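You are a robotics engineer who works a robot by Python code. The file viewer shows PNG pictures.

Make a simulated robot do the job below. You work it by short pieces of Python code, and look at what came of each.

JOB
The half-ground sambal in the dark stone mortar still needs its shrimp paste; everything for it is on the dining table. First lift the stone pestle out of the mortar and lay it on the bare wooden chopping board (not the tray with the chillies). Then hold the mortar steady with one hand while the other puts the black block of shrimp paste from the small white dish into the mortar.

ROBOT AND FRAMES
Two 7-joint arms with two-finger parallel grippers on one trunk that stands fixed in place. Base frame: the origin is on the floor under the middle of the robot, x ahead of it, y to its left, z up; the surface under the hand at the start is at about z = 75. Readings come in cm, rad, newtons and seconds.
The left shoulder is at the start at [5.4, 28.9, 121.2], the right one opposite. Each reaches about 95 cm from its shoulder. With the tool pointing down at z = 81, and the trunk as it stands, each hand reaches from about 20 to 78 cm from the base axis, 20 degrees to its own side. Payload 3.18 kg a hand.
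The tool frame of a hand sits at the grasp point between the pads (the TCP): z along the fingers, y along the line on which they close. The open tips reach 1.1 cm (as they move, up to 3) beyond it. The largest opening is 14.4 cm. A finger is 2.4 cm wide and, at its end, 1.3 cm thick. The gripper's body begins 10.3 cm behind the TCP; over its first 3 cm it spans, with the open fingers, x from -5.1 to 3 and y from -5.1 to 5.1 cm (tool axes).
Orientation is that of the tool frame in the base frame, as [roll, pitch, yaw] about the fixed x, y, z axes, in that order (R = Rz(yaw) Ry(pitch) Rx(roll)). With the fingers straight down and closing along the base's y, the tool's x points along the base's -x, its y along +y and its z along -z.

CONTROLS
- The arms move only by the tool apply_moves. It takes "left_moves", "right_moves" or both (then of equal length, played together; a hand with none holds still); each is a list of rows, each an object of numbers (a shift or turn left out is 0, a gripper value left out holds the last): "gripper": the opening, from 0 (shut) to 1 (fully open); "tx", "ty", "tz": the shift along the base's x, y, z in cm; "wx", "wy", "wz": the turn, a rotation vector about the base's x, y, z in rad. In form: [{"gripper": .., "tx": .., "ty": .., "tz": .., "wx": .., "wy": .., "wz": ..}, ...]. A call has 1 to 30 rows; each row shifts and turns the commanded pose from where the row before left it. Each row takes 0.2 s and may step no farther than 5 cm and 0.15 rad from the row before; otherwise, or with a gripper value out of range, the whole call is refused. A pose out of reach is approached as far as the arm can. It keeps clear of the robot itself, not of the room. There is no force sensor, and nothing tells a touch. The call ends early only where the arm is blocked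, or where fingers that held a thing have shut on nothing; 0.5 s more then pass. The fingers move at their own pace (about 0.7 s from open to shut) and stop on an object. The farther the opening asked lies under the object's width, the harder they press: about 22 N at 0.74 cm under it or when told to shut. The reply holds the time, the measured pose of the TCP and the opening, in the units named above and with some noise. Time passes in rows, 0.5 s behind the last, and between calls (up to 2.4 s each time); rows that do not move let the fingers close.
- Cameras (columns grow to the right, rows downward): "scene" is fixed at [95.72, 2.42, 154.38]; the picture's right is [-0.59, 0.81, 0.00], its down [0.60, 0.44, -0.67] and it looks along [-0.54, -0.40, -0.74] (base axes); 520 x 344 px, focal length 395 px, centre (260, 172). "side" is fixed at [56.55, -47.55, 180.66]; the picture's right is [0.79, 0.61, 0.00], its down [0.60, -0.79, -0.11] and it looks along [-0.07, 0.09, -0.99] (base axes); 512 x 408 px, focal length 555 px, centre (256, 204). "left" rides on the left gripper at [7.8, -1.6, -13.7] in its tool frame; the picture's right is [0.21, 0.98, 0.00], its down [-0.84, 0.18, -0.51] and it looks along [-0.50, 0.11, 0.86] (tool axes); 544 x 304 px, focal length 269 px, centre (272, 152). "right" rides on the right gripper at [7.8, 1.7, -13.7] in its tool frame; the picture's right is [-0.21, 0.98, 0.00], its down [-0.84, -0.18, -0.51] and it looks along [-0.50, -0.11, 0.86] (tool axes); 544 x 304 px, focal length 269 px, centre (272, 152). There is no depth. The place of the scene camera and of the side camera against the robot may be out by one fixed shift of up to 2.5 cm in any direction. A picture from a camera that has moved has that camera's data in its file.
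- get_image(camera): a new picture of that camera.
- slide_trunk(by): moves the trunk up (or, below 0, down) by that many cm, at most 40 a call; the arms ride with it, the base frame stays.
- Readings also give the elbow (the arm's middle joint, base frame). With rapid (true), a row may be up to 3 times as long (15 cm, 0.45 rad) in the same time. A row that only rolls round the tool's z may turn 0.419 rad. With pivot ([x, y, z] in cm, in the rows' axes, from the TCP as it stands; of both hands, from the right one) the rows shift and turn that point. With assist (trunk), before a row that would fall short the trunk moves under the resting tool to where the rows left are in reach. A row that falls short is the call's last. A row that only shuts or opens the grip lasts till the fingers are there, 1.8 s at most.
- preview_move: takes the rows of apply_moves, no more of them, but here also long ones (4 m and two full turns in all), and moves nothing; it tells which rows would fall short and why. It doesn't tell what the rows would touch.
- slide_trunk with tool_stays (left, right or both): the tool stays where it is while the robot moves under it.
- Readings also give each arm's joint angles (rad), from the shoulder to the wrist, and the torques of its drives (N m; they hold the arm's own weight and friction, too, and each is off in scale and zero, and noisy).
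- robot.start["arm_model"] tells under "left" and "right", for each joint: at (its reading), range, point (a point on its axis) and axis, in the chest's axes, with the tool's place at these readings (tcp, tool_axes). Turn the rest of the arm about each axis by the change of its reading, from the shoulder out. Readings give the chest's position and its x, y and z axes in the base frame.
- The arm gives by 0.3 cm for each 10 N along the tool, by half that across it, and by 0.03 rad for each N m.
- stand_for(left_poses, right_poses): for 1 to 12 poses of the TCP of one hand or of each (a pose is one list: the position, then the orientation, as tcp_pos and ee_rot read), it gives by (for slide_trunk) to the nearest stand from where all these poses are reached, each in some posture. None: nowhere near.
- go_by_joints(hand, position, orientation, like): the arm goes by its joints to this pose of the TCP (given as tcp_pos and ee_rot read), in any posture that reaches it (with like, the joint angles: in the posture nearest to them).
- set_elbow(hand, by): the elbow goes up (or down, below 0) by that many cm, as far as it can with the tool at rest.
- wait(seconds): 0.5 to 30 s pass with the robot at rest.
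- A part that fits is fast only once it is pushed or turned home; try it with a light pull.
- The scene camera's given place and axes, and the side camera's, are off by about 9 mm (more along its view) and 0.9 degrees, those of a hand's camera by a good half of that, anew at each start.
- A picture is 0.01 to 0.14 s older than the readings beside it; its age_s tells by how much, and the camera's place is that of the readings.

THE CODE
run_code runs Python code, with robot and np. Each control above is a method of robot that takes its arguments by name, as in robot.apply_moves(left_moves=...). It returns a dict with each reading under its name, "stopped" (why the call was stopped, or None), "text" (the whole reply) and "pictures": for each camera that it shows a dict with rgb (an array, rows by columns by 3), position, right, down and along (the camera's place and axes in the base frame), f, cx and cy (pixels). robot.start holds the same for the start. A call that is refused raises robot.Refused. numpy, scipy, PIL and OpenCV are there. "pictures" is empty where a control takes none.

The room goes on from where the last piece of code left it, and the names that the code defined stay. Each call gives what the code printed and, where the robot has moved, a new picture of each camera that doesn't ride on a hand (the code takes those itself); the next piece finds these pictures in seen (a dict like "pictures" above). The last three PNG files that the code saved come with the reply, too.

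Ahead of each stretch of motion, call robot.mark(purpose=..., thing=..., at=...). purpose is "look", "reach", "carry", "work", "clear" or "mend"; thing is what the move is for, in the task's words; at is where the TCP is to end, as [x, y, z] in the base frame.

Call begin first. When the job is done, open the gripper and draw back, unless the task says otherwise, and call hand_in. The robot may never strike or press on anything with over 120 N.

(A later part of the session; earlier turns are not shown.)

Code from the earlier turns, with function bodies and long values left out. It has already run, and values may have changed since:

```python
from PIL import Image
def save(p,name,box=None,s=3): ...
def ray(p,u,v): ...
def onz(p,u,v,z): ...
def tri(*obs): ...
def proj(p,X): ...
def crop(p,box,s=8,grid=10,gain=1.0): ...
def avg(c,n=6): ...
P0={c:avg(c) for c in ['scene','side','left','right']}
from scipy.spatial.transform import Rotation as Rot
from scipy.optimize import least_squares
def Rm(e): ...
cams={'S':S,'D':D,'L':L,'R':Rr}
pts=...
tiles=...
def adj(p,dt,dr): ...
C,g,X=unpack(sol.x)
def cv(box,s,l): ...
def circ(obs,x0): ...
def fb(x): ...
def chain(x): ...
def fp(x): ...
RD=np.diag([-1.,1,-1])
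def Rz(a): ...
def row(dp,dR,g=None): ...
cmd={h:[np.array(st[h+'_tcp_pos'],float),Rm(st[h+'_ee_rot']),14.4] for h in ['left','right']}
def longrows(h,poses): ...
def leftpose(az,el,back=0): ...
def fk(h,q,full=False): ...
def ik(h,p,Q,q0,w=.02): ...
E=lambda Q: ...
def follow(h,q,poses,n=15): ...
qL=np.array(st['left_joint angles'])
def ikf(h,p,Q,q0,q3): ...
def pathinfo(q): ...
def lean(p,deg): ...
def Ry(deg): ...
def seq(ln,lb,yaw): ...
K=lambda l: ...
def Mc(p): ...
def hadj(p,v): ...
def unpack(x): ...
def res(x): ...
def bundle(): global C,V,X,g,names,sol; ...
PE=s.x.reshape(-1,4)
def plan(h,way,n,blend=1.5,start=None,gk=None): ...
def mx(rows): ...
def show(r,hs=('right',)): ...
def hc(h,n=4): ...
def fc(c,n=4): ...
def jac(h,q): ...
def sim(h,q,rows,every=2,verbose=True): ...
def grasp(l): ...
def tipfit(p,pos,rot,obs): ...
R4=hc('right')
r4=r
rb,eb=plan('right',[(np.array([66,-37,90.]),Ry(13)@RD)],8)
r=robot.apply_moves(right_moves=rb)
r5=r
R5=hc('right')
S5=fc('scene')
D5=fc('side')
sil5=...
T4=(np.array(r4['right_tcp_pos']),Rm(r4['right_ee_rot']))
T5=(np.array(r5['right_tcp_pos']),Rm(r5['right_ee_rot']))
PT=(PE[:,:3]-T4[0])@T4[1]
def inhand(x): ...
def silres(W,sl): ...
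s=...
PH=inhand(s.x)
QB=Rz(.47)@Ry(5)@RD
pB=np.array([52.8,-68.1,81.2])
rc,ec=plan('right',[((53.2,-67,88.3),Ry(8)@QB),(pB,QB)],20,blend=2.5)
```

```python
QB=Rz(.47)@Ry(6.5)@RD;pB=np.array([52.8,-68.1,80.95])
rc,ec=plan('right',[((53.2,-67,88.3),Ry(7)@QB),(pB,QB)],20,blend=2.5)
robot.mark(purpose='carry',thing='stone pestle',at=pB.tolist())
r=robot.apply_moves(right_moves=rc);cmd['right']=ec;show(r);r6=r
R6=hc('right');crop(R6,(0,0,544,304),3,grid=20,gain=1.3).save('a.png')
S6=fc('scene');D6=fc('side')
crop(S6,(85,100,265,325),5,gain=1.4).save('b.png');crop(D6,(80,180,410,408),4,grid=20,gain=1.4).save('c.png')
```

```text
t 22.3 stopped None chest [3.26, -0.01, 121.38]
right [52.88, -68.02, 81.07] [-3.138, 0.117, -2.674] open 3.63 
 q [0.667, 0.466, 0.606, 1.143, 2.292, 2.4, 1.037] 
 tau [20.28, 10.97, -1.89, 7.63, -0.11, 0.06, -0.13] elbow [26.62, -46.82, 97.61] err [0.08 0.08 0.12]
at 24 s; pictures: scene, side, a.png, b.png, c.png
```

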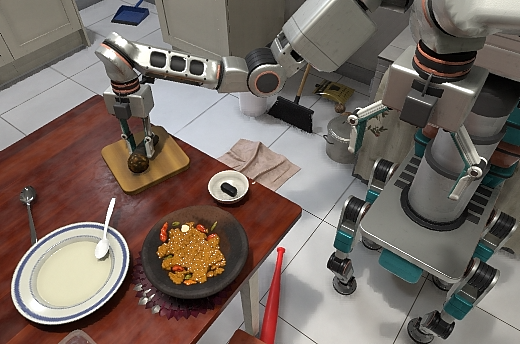

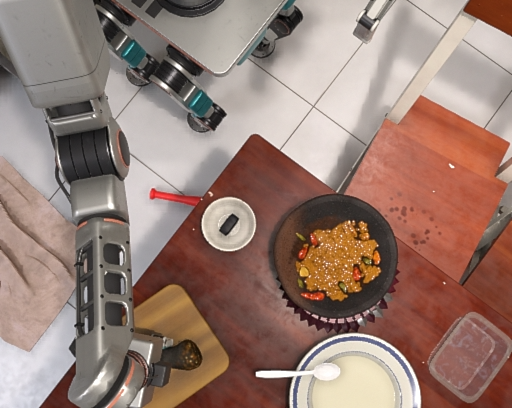

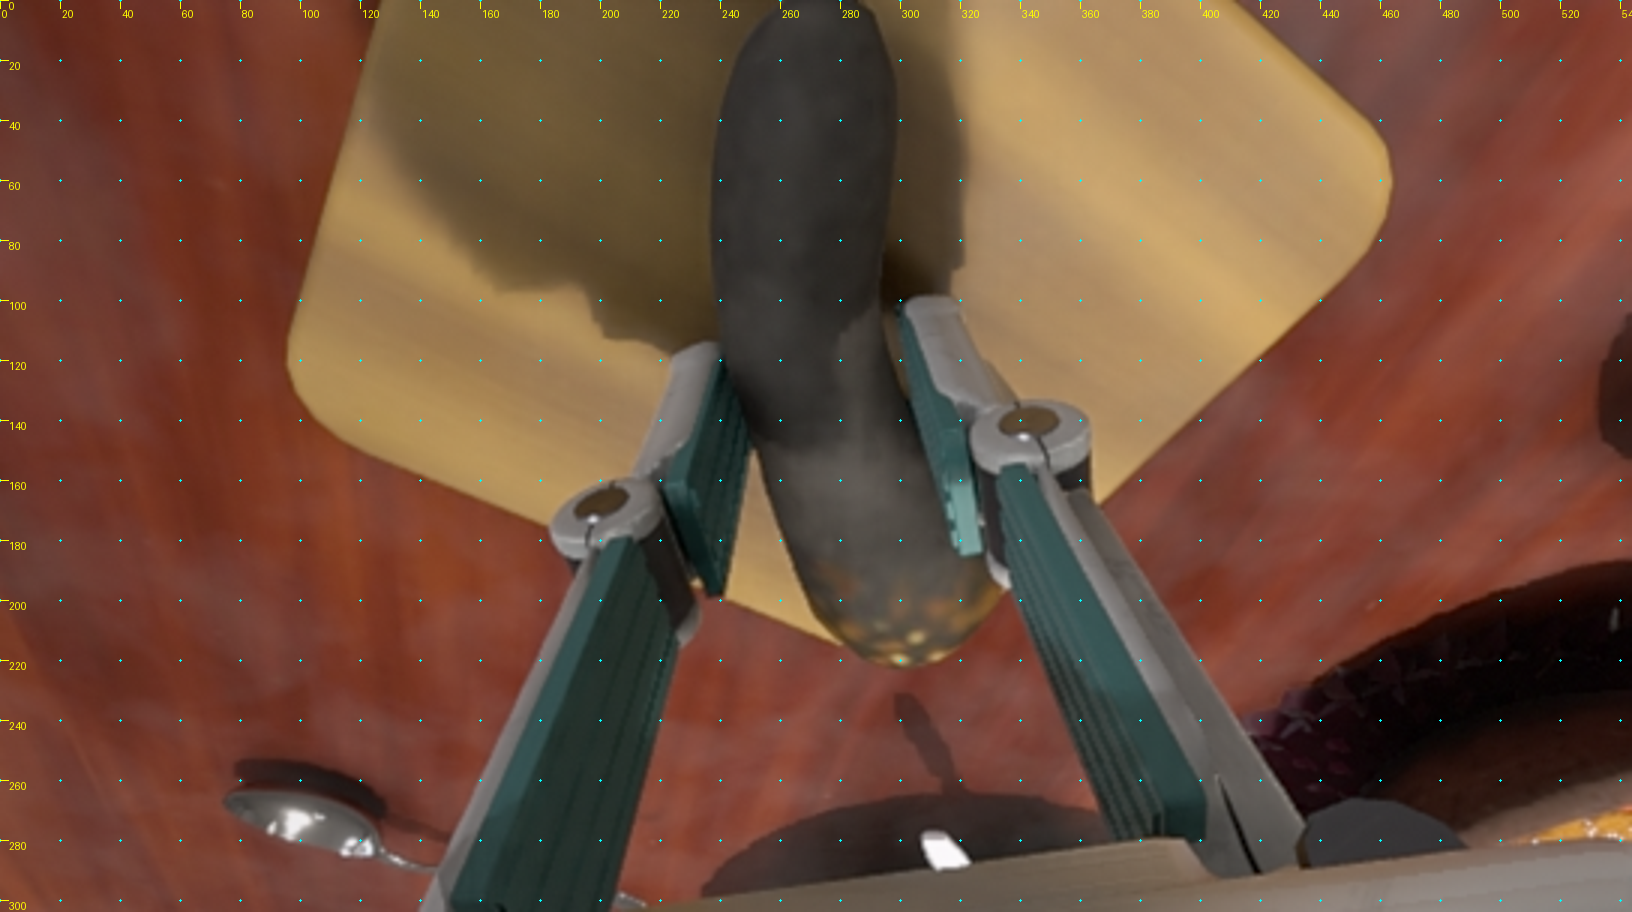

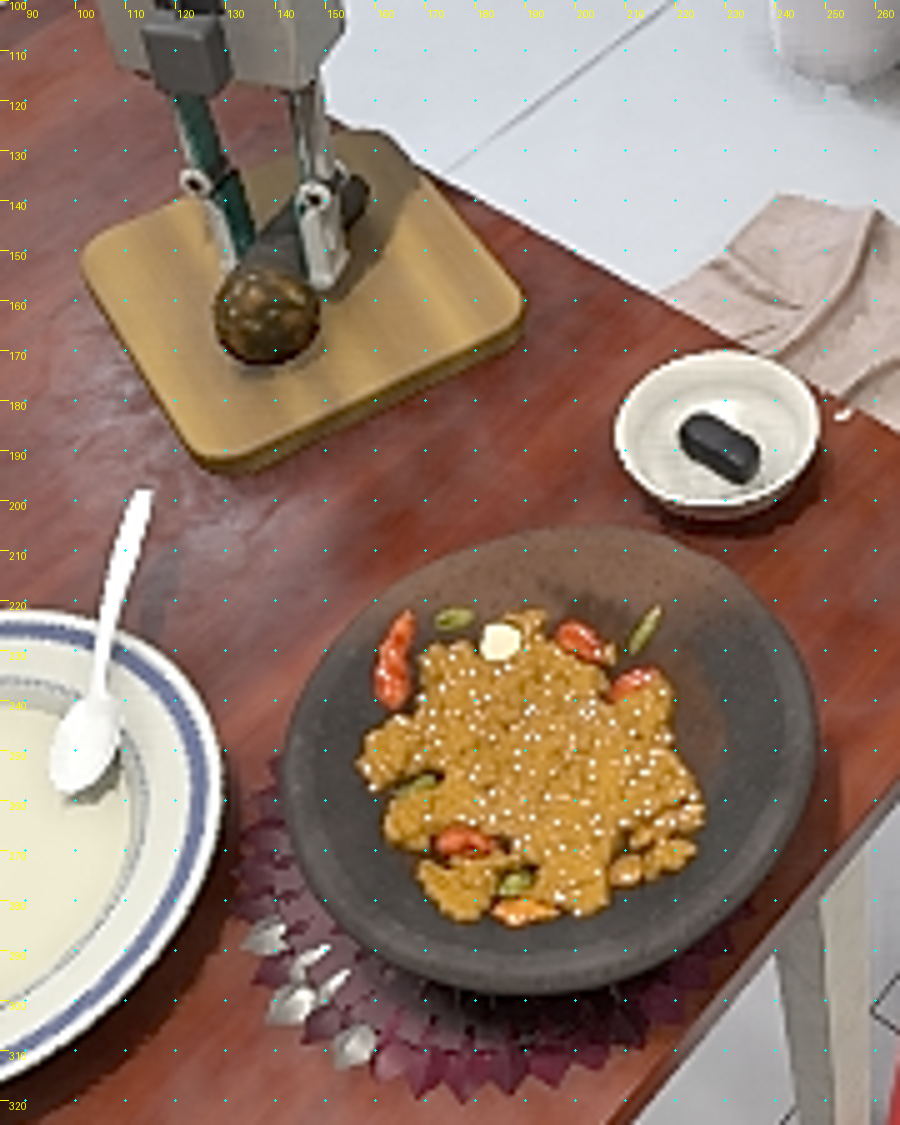

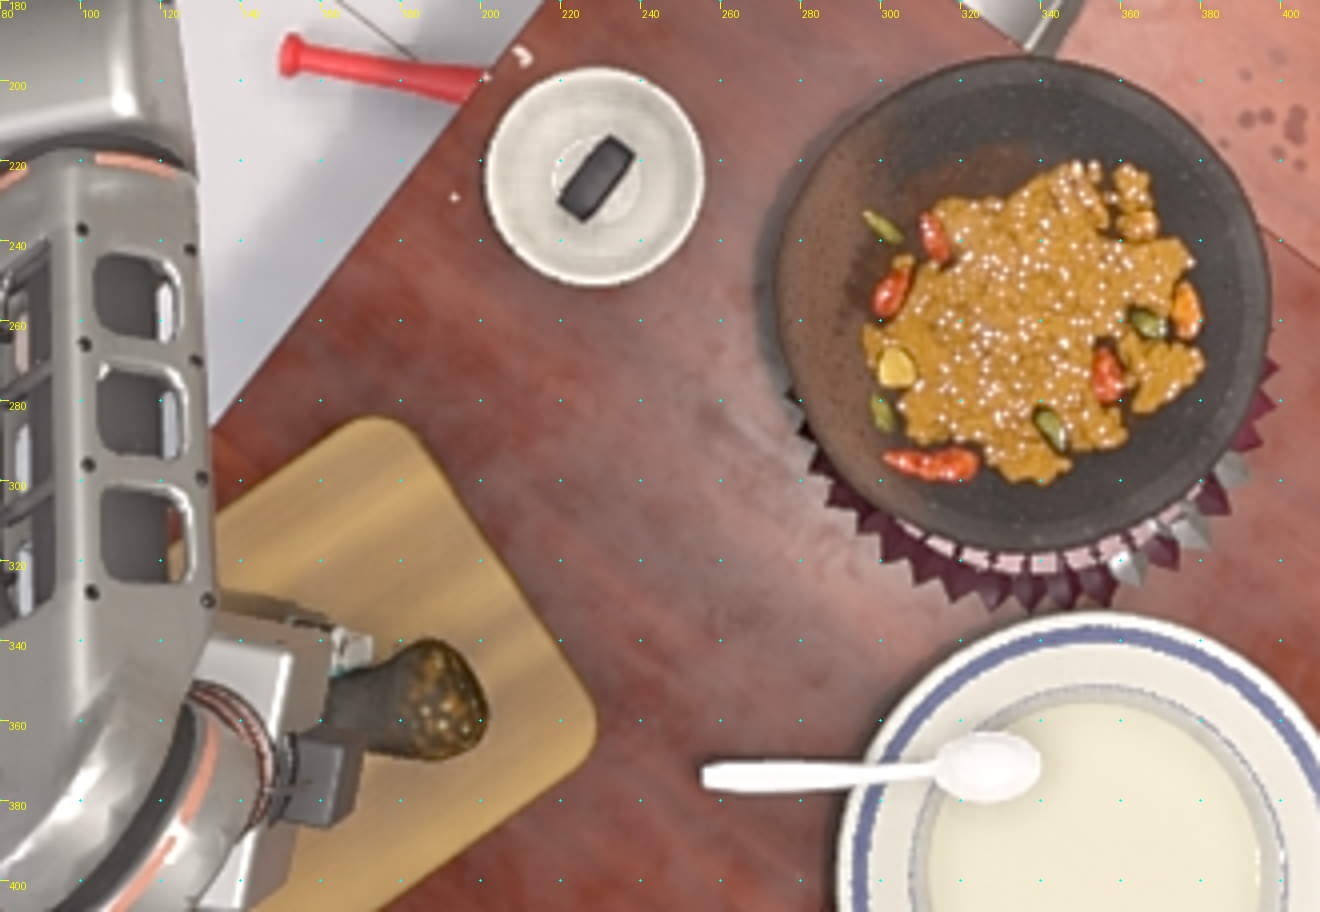

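```python
robot.mark(purpose='clear',thing='stone pestle',at=[52.8,-68.1,80.9])
r=robot.apply_moves(right_moves=[dict(tz=-.08,gripper=3.6/14.4),dict(gripper=4.6/14.4),dict(gripper=5.8/14.4),dict(gripper=7.0/14.4)]);cmd['right'][2]=7.0;cmd['right'][0][2]-=.08;show(r);r7=r
R7=hc('right');crop(R7,(0,0,544,304),2,grid=20,gain=1.3).save('a.png')
q7=np.array(r['right_joint angles'])
for l1,l2,zt in ((3,5,86),(8,10,86),(3,3,85)):
    print(l1,l2,zt)
    rd,ed=plan('right',[((52.3,-68,86.5),Ry(l1)@QB),((47.5,-42.15,zt),K(l2))],16,blend=2,gk=([0,.5,.8,1],[7,7,3.6,3.6]))
    qs=sim('right',q7,rd)
    re_,ee=plan('right',[((47.9,-42.15,79.3),K(0))],6,start=ed);qs=sim('right',qs[-1],re_)
    rf,ef=plan('right',[((48.5,-42,87.5),K(8)),((65.5,-35.5,89),K(10)),((66.5,-35,83.5),K(0))],16,start=ee);qs=sim('right',qs[-1],rf)
    print(mx(rd),robot.preview_move(right_moves=rd+re_)['text'])
```

```text
t 25.6 stopped None chest [3.29, -0.05, 121.36]
right [52.64, -68.07, 80.72] [-3.138, 0.117, -2.674] open 6.93 
 q [0.66, 0.461, 0.616, 1.145, 2.293, 2.389, 1.04] 
 tau [20.18, 10.66, -2.8, 9.01, -0.01, 0.02, -0.25] elbow [26.49, -46.36, 97.22] err [-0.16  0.03 -0.15]
3 5 86
   2 [ 52.5 -68.   82.2] [0.65 0.48 0.6  1.18 2.29 2.45 1.02] 0.0 [ 26.  -47.2  97.4]
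   4 [ 52.1 -67.5  85.5] [0.61 0.52 0.54 1.29 2.3  2.6  0.95] 0.0 [ 24.7 -48.5  97.4]
   6 [ 51.2 -63.3  86.4] [0.5  0.56 0.43 1.46 2.36 2.74 0.85] 0.0 [ 21.8 -49.3  95.9]
   8 [ 50.1 -57.4  86.3] [0.39 0.59 0.3  1.65 2.43 2.83 0.75] 0.0 [ 18.9 -49.9  94.7]
   10 [ 49.  -51.6  86.2] [0.33 0.62 0.17 1.8  2.53 2.85 0.71] 0.0 [ 17.1 -50.5  94.4]
   12 [ 48.1 -46.6  86.1] [0.31 0.64 0.04 1.92 2.59 2.85 0.68] 0.0 [ 16.6 -50.9  94.4]
   14 [ 47.5 -43.3  86. ] [ 0.31  0.66 -0.05  1.98  2.61  2.85  0.66] 0.0 [ 16.7 -51.   94.6]
   16 [ 47.3 -42.1  86. ] [ 0.32  0.66 -0.08  2.    2.62  2.85  0.65] 0.0 [ 16.9 -51.   94.6]
   2 [ 47.4 -42.1  84.3] [ 0.31  0.63 -0.08  1.96  2.61  2.82  0.64] 0.0 [ 16.8 -50.1  93.9]
   4 [ 47.6 -42.1  81. ] [ 0.29  0.57 -0.08  1.88  2.59  2.76  0.64] 0.0 [ 16.7 -48.4  92.6]
   6 [ 47.7 -42.1  79.3] [ 0.29  0.54 -0.08  1.84  2.58  2.72  0.63] 0.0 [ 16.7 -47.4  92. ]
   2 [ 47.8 -42.1  80.5] [ 0.29  0.56 -0.08  1.87  2.59  2.74  0.63] 0.0 [ 16.7 -48.   92.3]
   4 [ 48.  -42.   83.9] [ 0.31  0.6  -0.07  1.95  2.6   2.79  0.64] 0.0 [ 16.9 -49.4  93.4]
   6 [ 49.9 -41.3  87.5] [ 0.39  0.62 -0.1   1.98  2.6   2.83  0.66] 0.0 [ 18.9 -49.9  94.7]
   8 [ 55.7 -39.1  88.1] [ 0.54  0.53 -0.18  1.8   2.56  2.78  0.66] 0.0 [ 23.9 -46.7  95.5]
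   10 [ 61.6 -36.9  88.7] [ 0.68  0.4  -0.21  1.6   2.51  2.68  0.67] 0.0 [ 28.6 -42.5  96.7]
   12 [ 65.4 -35.4  87.6] [ 0.78  0.3  -0.2   1.39  2.49  2.57  0.68] 0.0 [ 31.7 -39.   98.2]
   14 [ 66.1 -35.1  84.6] [ 0.83  0.25 -0.2   1.2   2.49  2.51  0.68] 0.0 [ 33.1 -37.3  99.2]
   16 [ 66.3 -35.   83.5] [ 0.85  0.23 -0.2   1.13  2.49  2.49  0.68] 0.0 [ 33.7 -36.6  99.7]
(np.float64(3.04), np.float64(0.128)) every row is in reach
8 10 86
   2 [ 52.5 -68.1  82.2] [0.64 0.47 0.62 1.2  2.3  2.43 1.02] 0.0 [ 25.8 -46.9  97.1]
   4 [ 52.1 -67.6  85.4] [0.59 0.49 0.62 1.35 2.33 2.54 0.96] 0.0 [ 24.4 -47.5  96.3]
   6 [ 51.3 -63.5  86.4] [0.47 0.5  0.53 1.53 2.39 2.66 0.86] 0.0 [ 21.5 -47.7  94.5]
   8 [ 50.2 -57.6  86.3] [0.36 0.51 0.4  1.71 2.45 2.75 0.76] 0.0 [ 18.4 -47.9  93. ]
   10 [ 49.1 -51.7  86.2] [0.28 0.54 0.27 1.87 2.5  2.79 0.69] 0.0 [ 16.3 -48.2  92.3]
   12 [ 48.1 -46.6  86.1] [0.25 0.55 0.15 1.98 2.53 2.81 0.64] 0.0 [ 15.4 -48.5  92.2]
   14 [ 47.5 -43.3  86. ] [0.25 0.57 0.06 2.05 2.54 2.81 0.61] 0.0 [ 15.3 -48.6  92.2]
   16 [ 47.3 -42.1  86. ] [0.25 0.57 0.03 2.07 2.54 2.81 0.6 ] 0.0 [ 15.3 -48.7  92.3]
   2 [ 47.4 -42.1  84.3] [0.26 0.56 0.   2.02 2.54 2.8  0.59] 0.0 [ 15.6 -48.3  92.1]
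   4 [ 47.6 -42.1  81. ] [ 0.27  0.53 -0.04  1.9   2.53  2.78  0.58] 0.0 [ 16.3 -47.3  91.8]
   6 [ 47.7 -42.1  79.3] [ 0.29  0.52 -0.06  1.84  2.52  2.76  0.57] 0.0 [ 16.7 -46.8  91.6]
   2 [ 47.8 -42.1  80.5] [ 0.29  0.54 -0.06  1.87  2.53  2.78  0.58] 0.0 [ 16.8 -47.4  92. ]
   4 [ 48.  -42.   83.9] [ 0.31  0.58 -0.06  1.95  2.54  2.84  0.59] 0.0 [ 17.  -48.9  93.1]
   6 [ 49.9 -41.3  87.5] [ 0.38  0.62 -0.09  1.98  2.57  2.85  0.63] 0.0 [ 18.9 -49.7  94.6]
   8 [ 55.7 -39.1  88.1] [ 0.54  0.52 -0.17  1.8   2.53  2.8   0.64] 0.0 [ 24.  -46.5  95.3]
   10 [ 61.6 -36.9  88.7] [ 0.68  0.39 -0.19  1.6   2.48  2.69  0.65] 0.0 [ 28.6 -42.2  96.5]
   12 [ 65.4 -35.4  87.6] [ 0.78  0.29 -0.19  1.39  2.46  2.58  0.66] 0.0 [ 31.7 -38.6  98. ]
   14 [ 66.1 -35.1  84.6] [ 0.83  0.24 -0.18  1.2   2.46  2.52  0.66] 0.0 [ 33.2 -36.9  99.1]
   16 [ 66.3 -35.   83.5] [ 0.85  0.22 -0.18  1.13  2.46  2.49  0.66] 0.0 [ 33.7 -36.3  99.6]
(np.float64(3.06), np.float64(0.129)) every row is in reach
3 3 85
   2 [ 52.5 -68.   82.2] [0.65 0.48 0.6  1.18 2.29 2.45 1.02] 0.0 [ 26.  -47.2  97.4]
   4 [ 52.1 -67.5  85.5] [0.61 0.52 0.54 1.29 2.3  2.6  0.95] 0.0 [ 24.7 -48.5  97.4]
   6 [ 51.2 -63.3  86.2] [0.5  0.56 0.42 1.46 2.36 2.74 0.84] 0.0 [ 21.8 -49.3  95.9]
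   8 [ 50.1 -57.4  85.9] [0.39 0.59 0.29 1.63 2.43 2.83 0.75] 0.0 [ 19.  -49.9  94.8]
   10 [ 49.  -51.6  85.5] [0.33 0.62 0.15 1.78 2.53 2.85 0.71] 0.0 [ 17.3 -50.5  94.5]
   12 [ 48.1 -46.6  85.2] [0.32 0.64 0.02 1.88 2.59 2.85 0.68] 0.0 [ 16.9 -50.9  94.5]
   14 [ 47.5 -43.3  85.1] [ 0.32  0.65 -0.07  1.94  2.62  2.85  0.65] 0.0 [ 17.  -50.9  94.6]
   16 [ 47.3 -42.1  85. ] [ 0.33  0.66 -0.1   1.96  2.62  2.85  0.65] 0.0 [ 17.2 -50.9  94.7]
   2 [ 47.4 -42.1  83.6] [ 0.32  0.63 -0.1   1.93  2.61  2.82  0.64] 0.0 [ 17.  -50.1  93.9]
   4 [ 47.6 -42.1  80.7] [ 0.3   0.57 -0.09  1.87  2.59  2.76  0.64] 0.0 [ 16.8 -48.3  92.6]
   6 [ 47.7 -42.1  79.3] [ 0.29  0.54 -0.08  1.84  2.59  2.72  0.63] 0.0 [ 16.7 -47.5  92. ]
   2 [ 47.8 -42.1  80.5] [ 0.29  0.56 -0.08  1.87  2.59  2.74  0.64] 0.0 [ 16.7 -48.   92.3]
   4 [ 48.  -42.   83.9] [ 0.31  0.6  -0.07  1.95  2.6   2.79  0.65] 0.0 [ 16.9 -49.4  93.4]
   6 [ 49.9 -41.3  87.5] [ 0.39  0.62 -0.1   1.98  2.61  2.83  0.66] 0.0 [ 18.9 -50.   94.7]
   8 [ 55.7 -39.1  88.1] [ 0.55  0.53 -0.18  1.8   2.56  2.77  0.66] 0.0 [ 23.9 -46.8  95.5]
   10 [ 61.6 -36.9  88.7] [ 0.68  0.4  -0.21  1.6   2.52  2.67  0.67] 0.0 [ 28.6 -42.5  96.7]
   12 [ 65.4 -35.4  87.6] [ 0.78  0.3  -0.2   1.39  2.49  2.57  0.68] 0.0 [ 31.7 -39.   98.2]
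   14 [ 66.1 -35.1  84.6] [ 0.83  0.25 -0.2   1.2   2.49  2.51  0.68] 0.0 [ 33.1 -37.3  99.2]
   16 [ 66.3 -35.   83.5] [ 0.85  0.23 -0.2   1.13  2.49  2.49  0.68] 0.0 [ 33.7 -36.6  99.7]
(np.float64(3.04), np.float64(0.128)) every row is in reach
at 31 s; pictures: scene, side, a.png
```

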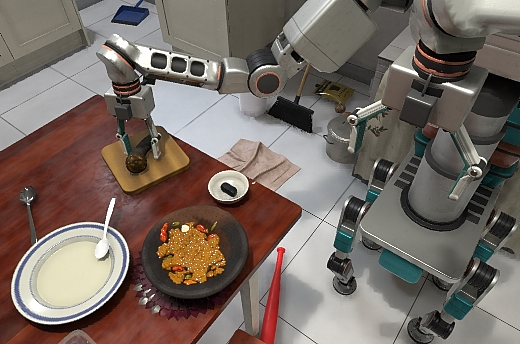

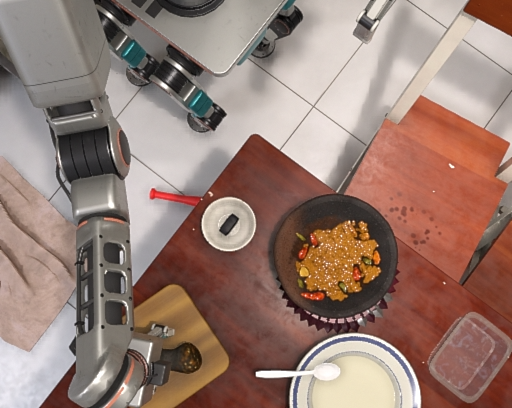

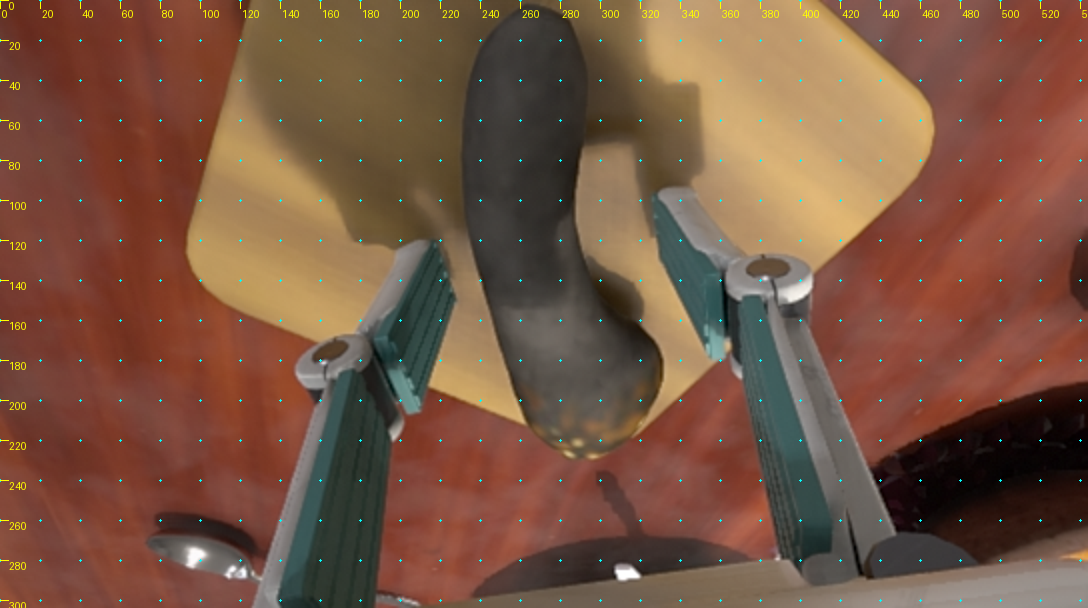

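```python
MC=np.array([66.84,-35.02,0])
def leftpose(az,el,back=0,r0=11.3,z0=82.0):
    az,el=np.radians([az,el]);e=np.array([np.cos(az),np.sin(az),0])
    z=-e*np.cos(el)-np.array([0,0,np.sin(el)]);x=np.array([-np.sin(az),np.cos(az),0]);y=np.cross(z,x)
    return MC+e*r0+[0,0,z0]-z*back,np.stack([x,y,z],1)
for az in (105,112,120):
  for el in (35,42):
    print(az,el)
    la,lea=plan('left',[leftpose(az,el,8)],16);qs=sim('left',qL,la,every=8)
    lb,leb=plan('left',[leftpose(az,el,0)],8,start=lea);qs=sim('left',qs[-1],lb,every=8)
    print(mx(la),robot.preview_move(left_moves=la+lb)['text'])
```

```text
105 35
   8 [ 55.6 -11.   98.4] [ 1.63  0.17 -1.64  1.48 -1.82  1.22 -2.06] 0.0 [ 41.7  31.9 122.5]
   16 [ 62.  -17.8  86.8] [ 1.15  0.12 -1.47  1.2  -1.79  0.63 -2.18] 0.0 [ 38.5  30.  106.2]
   8 [ 63.7 -24.1  82.2] [ 1.08 -0.15 -1.39  0.76 -1.64  0.64 -2.52] 0.0 [ 36.6  20.2 104.5]
(np.float64(2.91), np.float64(0.097)) every row is in reach
105 42
   8 [ 55.7 -11.3  98.8] [ 1.66  0.12 -1.66  1.43 -1.81  1.28 -2.08] 0.0 [ 41.7  30.1 123.8]
   16 [ 62.2 -18.4  87.5] [ 1.25  0.06 -1.53  1.16 -1.83  0.75 -2.11] 0.0 [ 39.7  28.  109.2]
   8 [ 63.7 -24.1  82.2] [ 1.15 -0.2  -1.47  0.71 -1.71  0.73 -2.41] 0.0 [ 37.2  18.5 106.9]
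(np.float64(2.89), np.float64(0.085)) every row is in reach
112 35
   8 [ 54.6 -11.4  98.4] [ 1.64  0.17 -1.65  1.55 -1.89  1.2  -1.91] 0.0 [ 41.7  32.  122.9]
   16 [ 60.  -18.5  86.8] [ 1.16  0.14 -1.54  1.36 -2.2   0.57 -1.62] 0.0 [ 38.6  31.  106.4]
   8 [ 62.4 -24.5  82.2] [ 1.11 -0.1  -1.54  0.95 -1.93  0.48 -1.92] 0.0 [ 37.2  22.1 104.9]
(np.float64(2.86), np.float64(0.1)) every row is in reach
112 42
   8 [ 54.7 -11.7  98.8] [ 1.67  0.12 -1.67  1.49 -1.86  1.26 -1.94] 0.0 [ 41.7  30.2 124.1]
   16 [ 60.2 -19.   87.5] [ 1.26  0.09 -1.59  1.31 -2.14  0.71 -1.65] 0.0 [ 39.9  28.8 109.6]
   8 [ 62.4 -24.5  82.2] [ 1.17 -0.15 -1.57  0.9  -1.96  0.62 -1.92] 0.0 [ 37.8  20.4 106.9]
(np.float64(2.84), np.float64(0.089)) every row is in reach
120 35
   8 [ 53.4 -11.9  98.4] [ 1.65  0.16 -1.67  1.61 -1.98  1.2  -1.74] 0.0 [ 41.7  31.7 123.4]
   16 [ 57.7 -19.6  86.8] [ 1.14  0.13 -1.56  1.48 -2.67  0.71 -1.16] 0.0 [ 38.1  30.4 105.4]
   8 [ 61.  -25.2  82.2] [ 1.11 -0.09 -1.6   1.09 -2.49  0.51 -1.28] 0.0 [ 37.1  22.4 104.6]
(np.float64(2.85), np.float64(0.106)) every row is in reach
120 42
   8 [ 53.6 -12.2  98.8] [ 1.69  0.12 -1.68  1.55 -1.93  1.26 -1.79] 0.0 [ 41.7  29.9 124.6]
   16 [ 58.  -20.1  87.5] [ 1.26  0.07 -1.63  1.43 -2.5   0.79 -1.22] 0.0 [ 39.8  28.2 109.5]
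   8 [ 61.  -25.2  82.2] [ 1.18 -0.14 -1.64  1.03 -2.33  0.63 -1.39] 0.0 [ 37.9  20.6 107.1]
(np.float64(2.82), np.float64(0.096)) every row is in reach
at 38 s; pictures: scene, side
```

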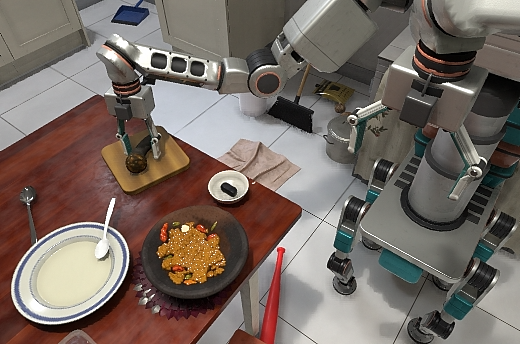

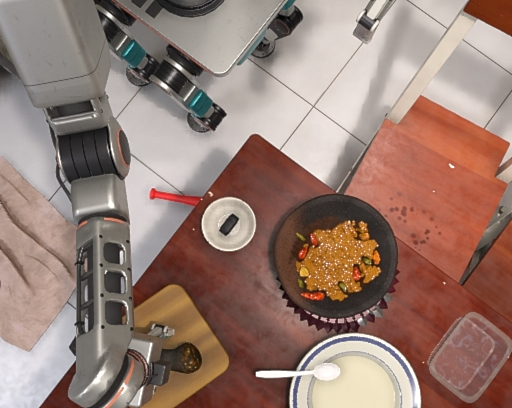

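```python
o,d=ray(C['L'],452,186);print('chair top along ray',[(o+d*(x-o[0])/d[0]).round(1) for x in (57,59,61)])
la,lea=plan('left',[leftpose(115,34,8)],17,gk=([0,.3,.8,1],[14.4,14.4,6.5,6.5]))
qs=sim('left',qL,la,verbose=False);top=o+d*(58-o[0])/d[0];dm=99
for q in qs:
    p,Q,J=fk('left',q,True)
    for a,b in [(J[3],J[4]),(J[4],J[5]),(J[5],p)]:
        dm=min(dm,np.linalg.norm(a+np.outer(np.linspace(0,1,20),b-a)-top,axis=1).min())
print('chair clearance',dm);assert dm>13
rd,ed=plan('right',[((52.5,-68.1,86.8),Ry(4)@QB),((47.5,-42.15,85.3),K(8))],17,blend=2,gk=([0,.5,.8,1],[7,7,3.6,3.6]))
t=robot.preview_move(left_moves=la,right_moves=rd)['text'];print(t);assert 'every row' in t
robot.mark(purpose='reach',thing='block of shrimp paste (right hand) and mortar (left hand)',at=[47.9,-42.15,79.3])
r=robot.apply_moves(left_moves=la,right_moves=rd);cmd['left']=lea;cmd['right']=ed;show(r,('left','right'));r8=r
R8=hc('right');L8=hc('left');S8=fc('scene');D8=fc('side')
crop(R8,(0,0,544,304),3,grid=20,gain=1.2).save('a.png');crop(L8,(0,0,544,304),3,grid=20,gain=1.5).save('b.png')
```

```text
chair top along ray [array([57. , 19.8, 96.8]), array([59. , 23.2, 93.4]), array([61. , 26.6, 89.9])]
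chair clearance 15.415248259101144
every row is in reach
t 44.4 stopped None chest [3.29, -0.04, 121.35]
left [59.17, -18.77, 86.57] [-2.167, 0.001, -2.703] open 6.51 
 q [1.154, 0.148, -1.562, 1.415, -2.412, 0.579, -1.389] 
 tau [22.94, -2.85, 10.75, 3.77, -0.21, -0.96, 0.06] elbow [38.29, 31.13, 105.93] err [-0.09 -0.    0.1 ]
right [47.58, -42.09, 85.14] [-3.0, -0.002, -1.571] open 3.59 
 q [0.269, 0.576, -0.002, 2.032, 2.508, 2.857, 0.557] 
 tau [16.59, 7.31, 3.32, 6.27, -0.1, -0.08, -0.2] elbow [16.03, -49.06, 92.21] err [ 0.08  0.06 -0.16]
at 46 s; pictures: scene, side, a.png, b.png
```

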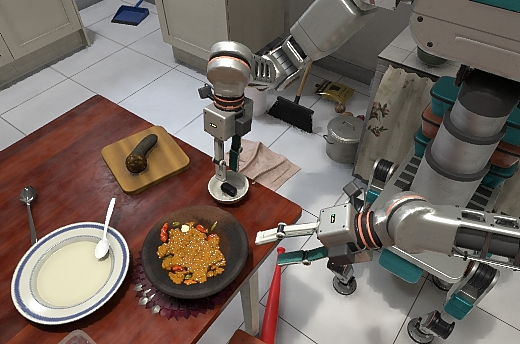

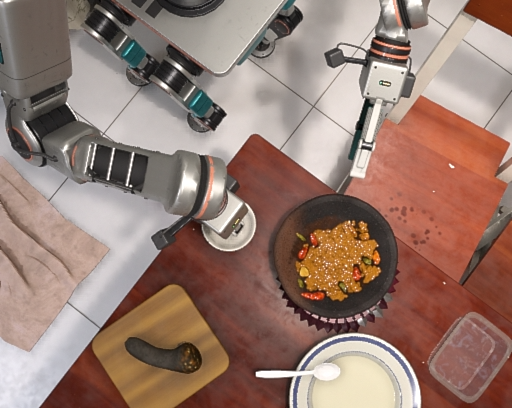

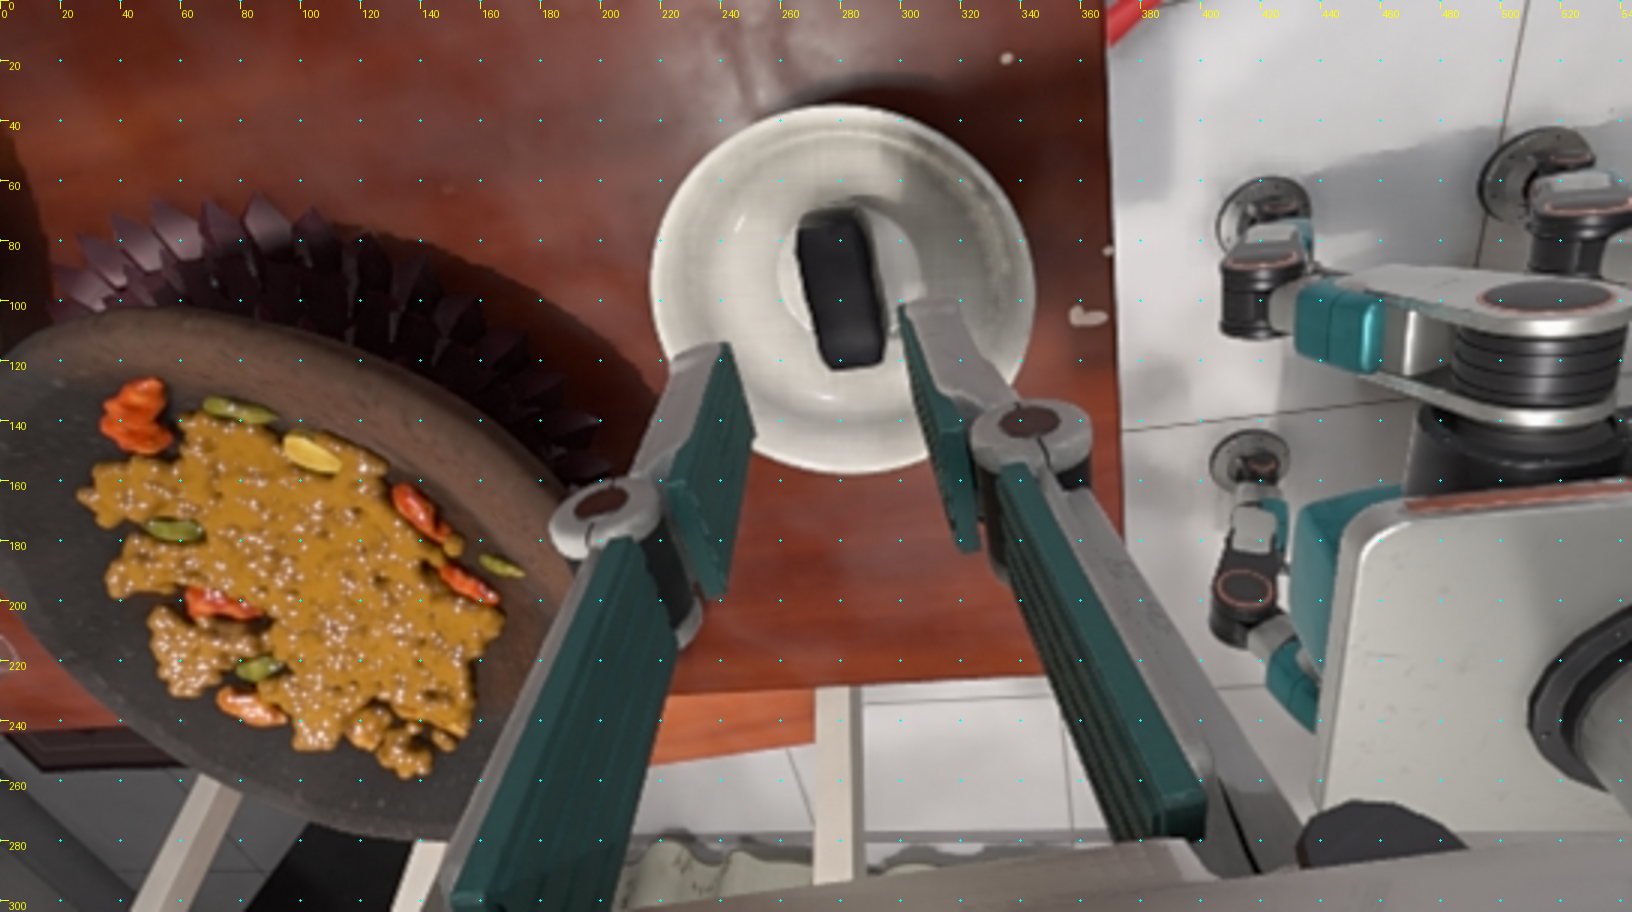

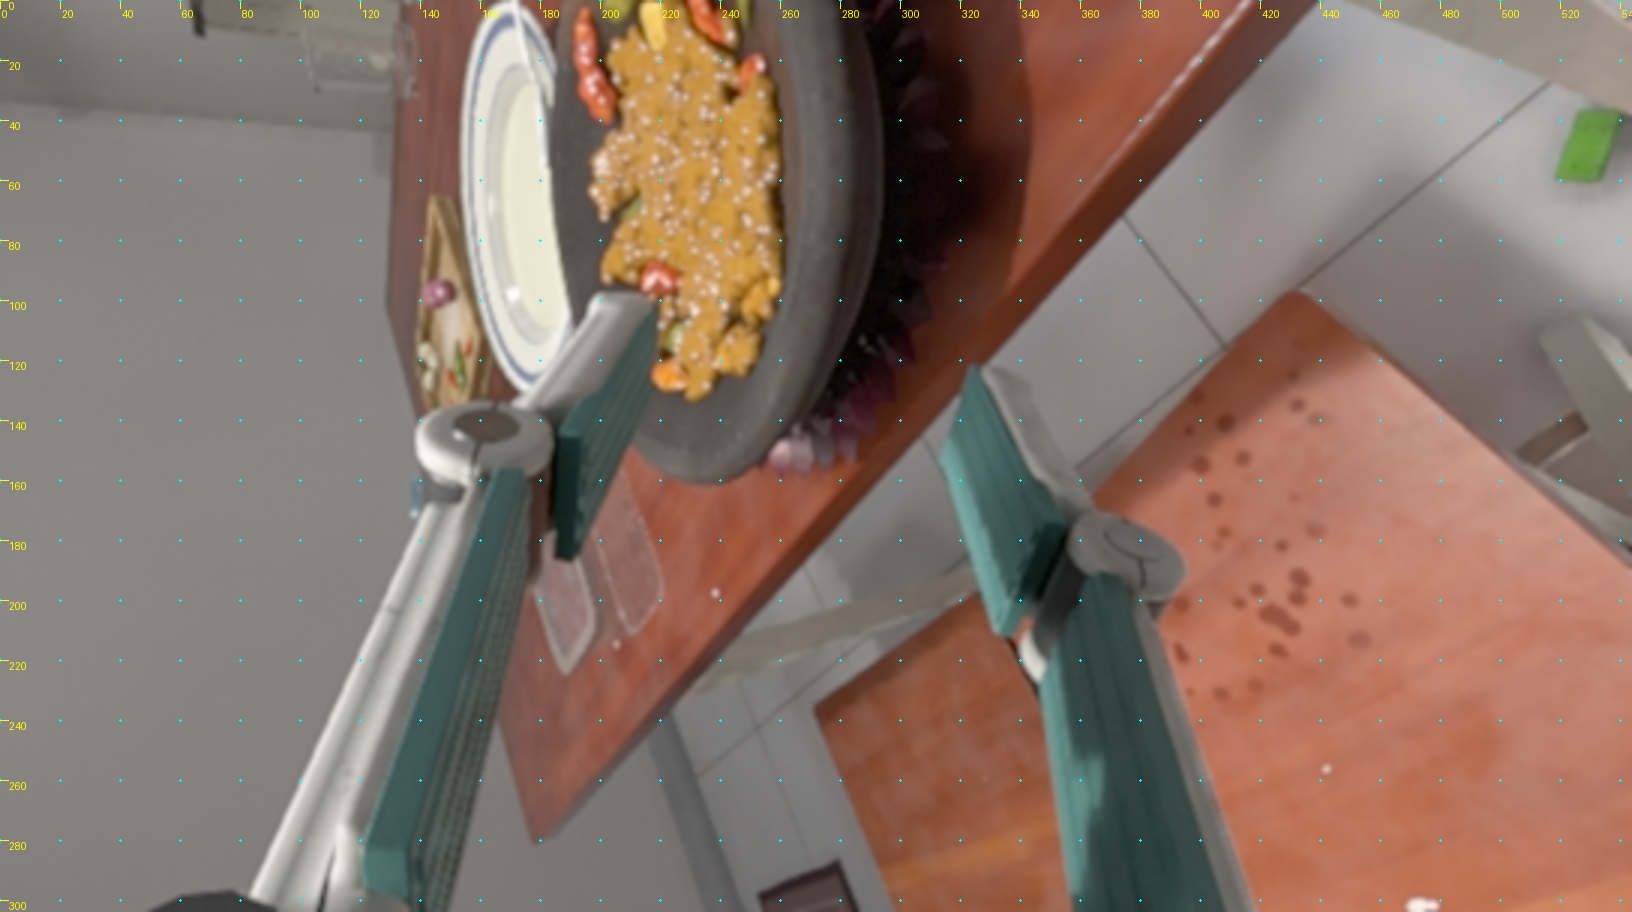

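```python
cams['R8']=avg('right',8);cams['L8']=avg('left',8)
for n,uv in dict(crumb=(362.7,105.5),crumb2=(369.7,83.7),garlic=(104.3,151.5),green=(80,136.7),orange=(83.5,235.5)).items(): pts[n]['R8']=uv
pts['crumb4']=dict(D=(193.5,229.2),R8=(335.5,19.5))
for n,uv in dict(crumb3=(238.5,197.7),chair=(473.5,301.7),chilitip=(195,2.5),garlic=(217.5,8),orange=(223,125.5)).items(): pts[n]['L8']=uv
pts['chair2']=dict(D=(433.7,191.5),L8=(442.3,256.5),R1=(429.7,13.2))
tiles.append(('L8',(409,115.7),1,0));pts.pop('notch');pts.pop('green2')
bundle()
crop(C['L8'],(170,0,330,175),7,gain=2.0).save('a.png')
crop(C['R8'],(205,25,355,165),8,gain=1.4).save('b.png')
a=crop(P0['scene'],(204,166,254,208),16,grid=5,gain=1.3);b=crop(P0['right'],(320,42,370,84),16,grid=5,gain=1.3)
im=Image.new('RGB',(1600,672));im.paste(a,(0,0));im.paste(b,(800,0));im.save('c.png')
```

```text
44.39920034207194 [-0.9   0.99 -0.29]
[[-1.804 -0.013 -0.826 -0.012 -0.007  0.019]
 [ 0.567  0.19   0.605  0.014 -0.003  0.   ]
 [-0.021  0.11   0.397  0.005  0.002 -0.001]
 [-0.219  0.475  0.188  0.004  0.001  0.005]] [ 39.77 -39.91  49.96   0.     1.23   7.44   0.94]
block [ 47.82 -41.94  77.57] {'S': [-0.2, 0.1], 'D': [-0.1, -0.1], 'R': [0.1, -0.0]}
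garlic [ 64.   -40.67  80.58] {'S': [-0.0, -0.2], 'D': [-0.3, 0.0], 'R': [0.2, -0.1], 'L': [-0.0, 0.1], 'R1': [0.8, 0.6], 'R8': [-0.1, -0.1], 'L8': [0.8, -1.1]}
green [ 64.6  -42.67  81.3 ] {'S': [0.4, -0.2], 'D': [0.0, -0.2], 'R': [-0.3, -0.3], 'L': [-0.2, -0.0], 'R1': [0.3, 0.8], 'R8': [0.2, -0.2]}
chilitip [ 65.86 -44.1   81.8 ] {'S': [0.3, 0.5], 'D': [0.2, 0.0], 'R': [0.3, 0.1], 'L': [-0.2, 0.3], 'R1': [-0.1, 0.1], 'L8': [0.4, -0.5]}
crumb [ 41.23 -39.29  75.47] {'S': [-0.1, 0.2], 'D': [-0.1, -0.2], 'R': [0.1, -0.2], 'R8': [-0.1, -0.1]}
crumb2 [ 40.56 -41.16  75.43] {'D': [0.4, -0.1], 'R': [0.0, -0.1], 'R8': [0.0, -0.1]}
crumb3 [ 86.82 -25.79  75.41] {'D': [0.2, -0.0], 'R': [-0.4, -0.5], 'L': [-0.1, 0.2], 'R1': [0.5, 0.3], 'L8': [0.3, -0.5]}
spoon [ 67.97 -60.08  80.66] {'S': [0.1, -0.1], 'D': [-0.1, 0.2], 'R': [0.2, 0.1], 'R1': [0.0, -0.1]}
chair [80.25  4.66 45.57] {'D': [0.0, 0.4], 'L': [-0.3, 0.3], 'R': [-0.2, -0.2], 'R1': [0.6, 0.2], 'L8': [0.3, -0.2]}
seat1 [88.39 18.7  45.19] {'D': [-0.3, -0.8], 'L': [0.3, -0.1], 'R1': [-0.2, 0.6]}
farcorner [  41.05 -103.81   75.3 ] {'S': [0.7, -0.1], 'R': [-0.1, 0.4]}
nearcorner [ 40.78 -24.78  75.24] {'S': [-0.2, -0.4], 'D': [0.3, -0.2]}
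orange [ 72.97 -30.6   80.82] {'S': [-0.1, 0.1], 'D': [-0.2, 0.3], 'R1': [0.3, 0.6], 'R8': [0.2, 0.2], 'L8': [0.4, -0.5]}
green3 [ 71.18 -38.49  80.28] {'D': [0.2, -0.2], 'R': [-0.2, -0.3], 'R1': [-0.1, 0.1]}
blob [ 68.88 -28.73  80.35] {'D': [0.1, 0.3], 'S': [-0.0, -0.1], 'R1': [0.1, -0.1]}
blob2 [ 67.31 -27.62  80.75] {'D': [-0.6, 0.0], 'S': [-0.2, 0.2], 'R1': [0.2, 0.1]}
crumb4 [ 42.9  -46.68  75.71] {'D': [0.0, 0.0], 'R8': [0.0, 0.0]}
chair2 [80.54 -3.18 45.36] {'D': [0.4, 0.2], 'L8': [0.1, -0.5], 'R1': [0.4, -0.0]}
[-0.3 -0.8 -1.5 -1.6 -3.8 -0.5 -2.7  0.4  0.1  1.  -0.3  0.1 -1.5  0.8 -2.   0.6  0.9  2.4 -0.2]
at 50 s; pictures: a.png, b.png, c.png
```

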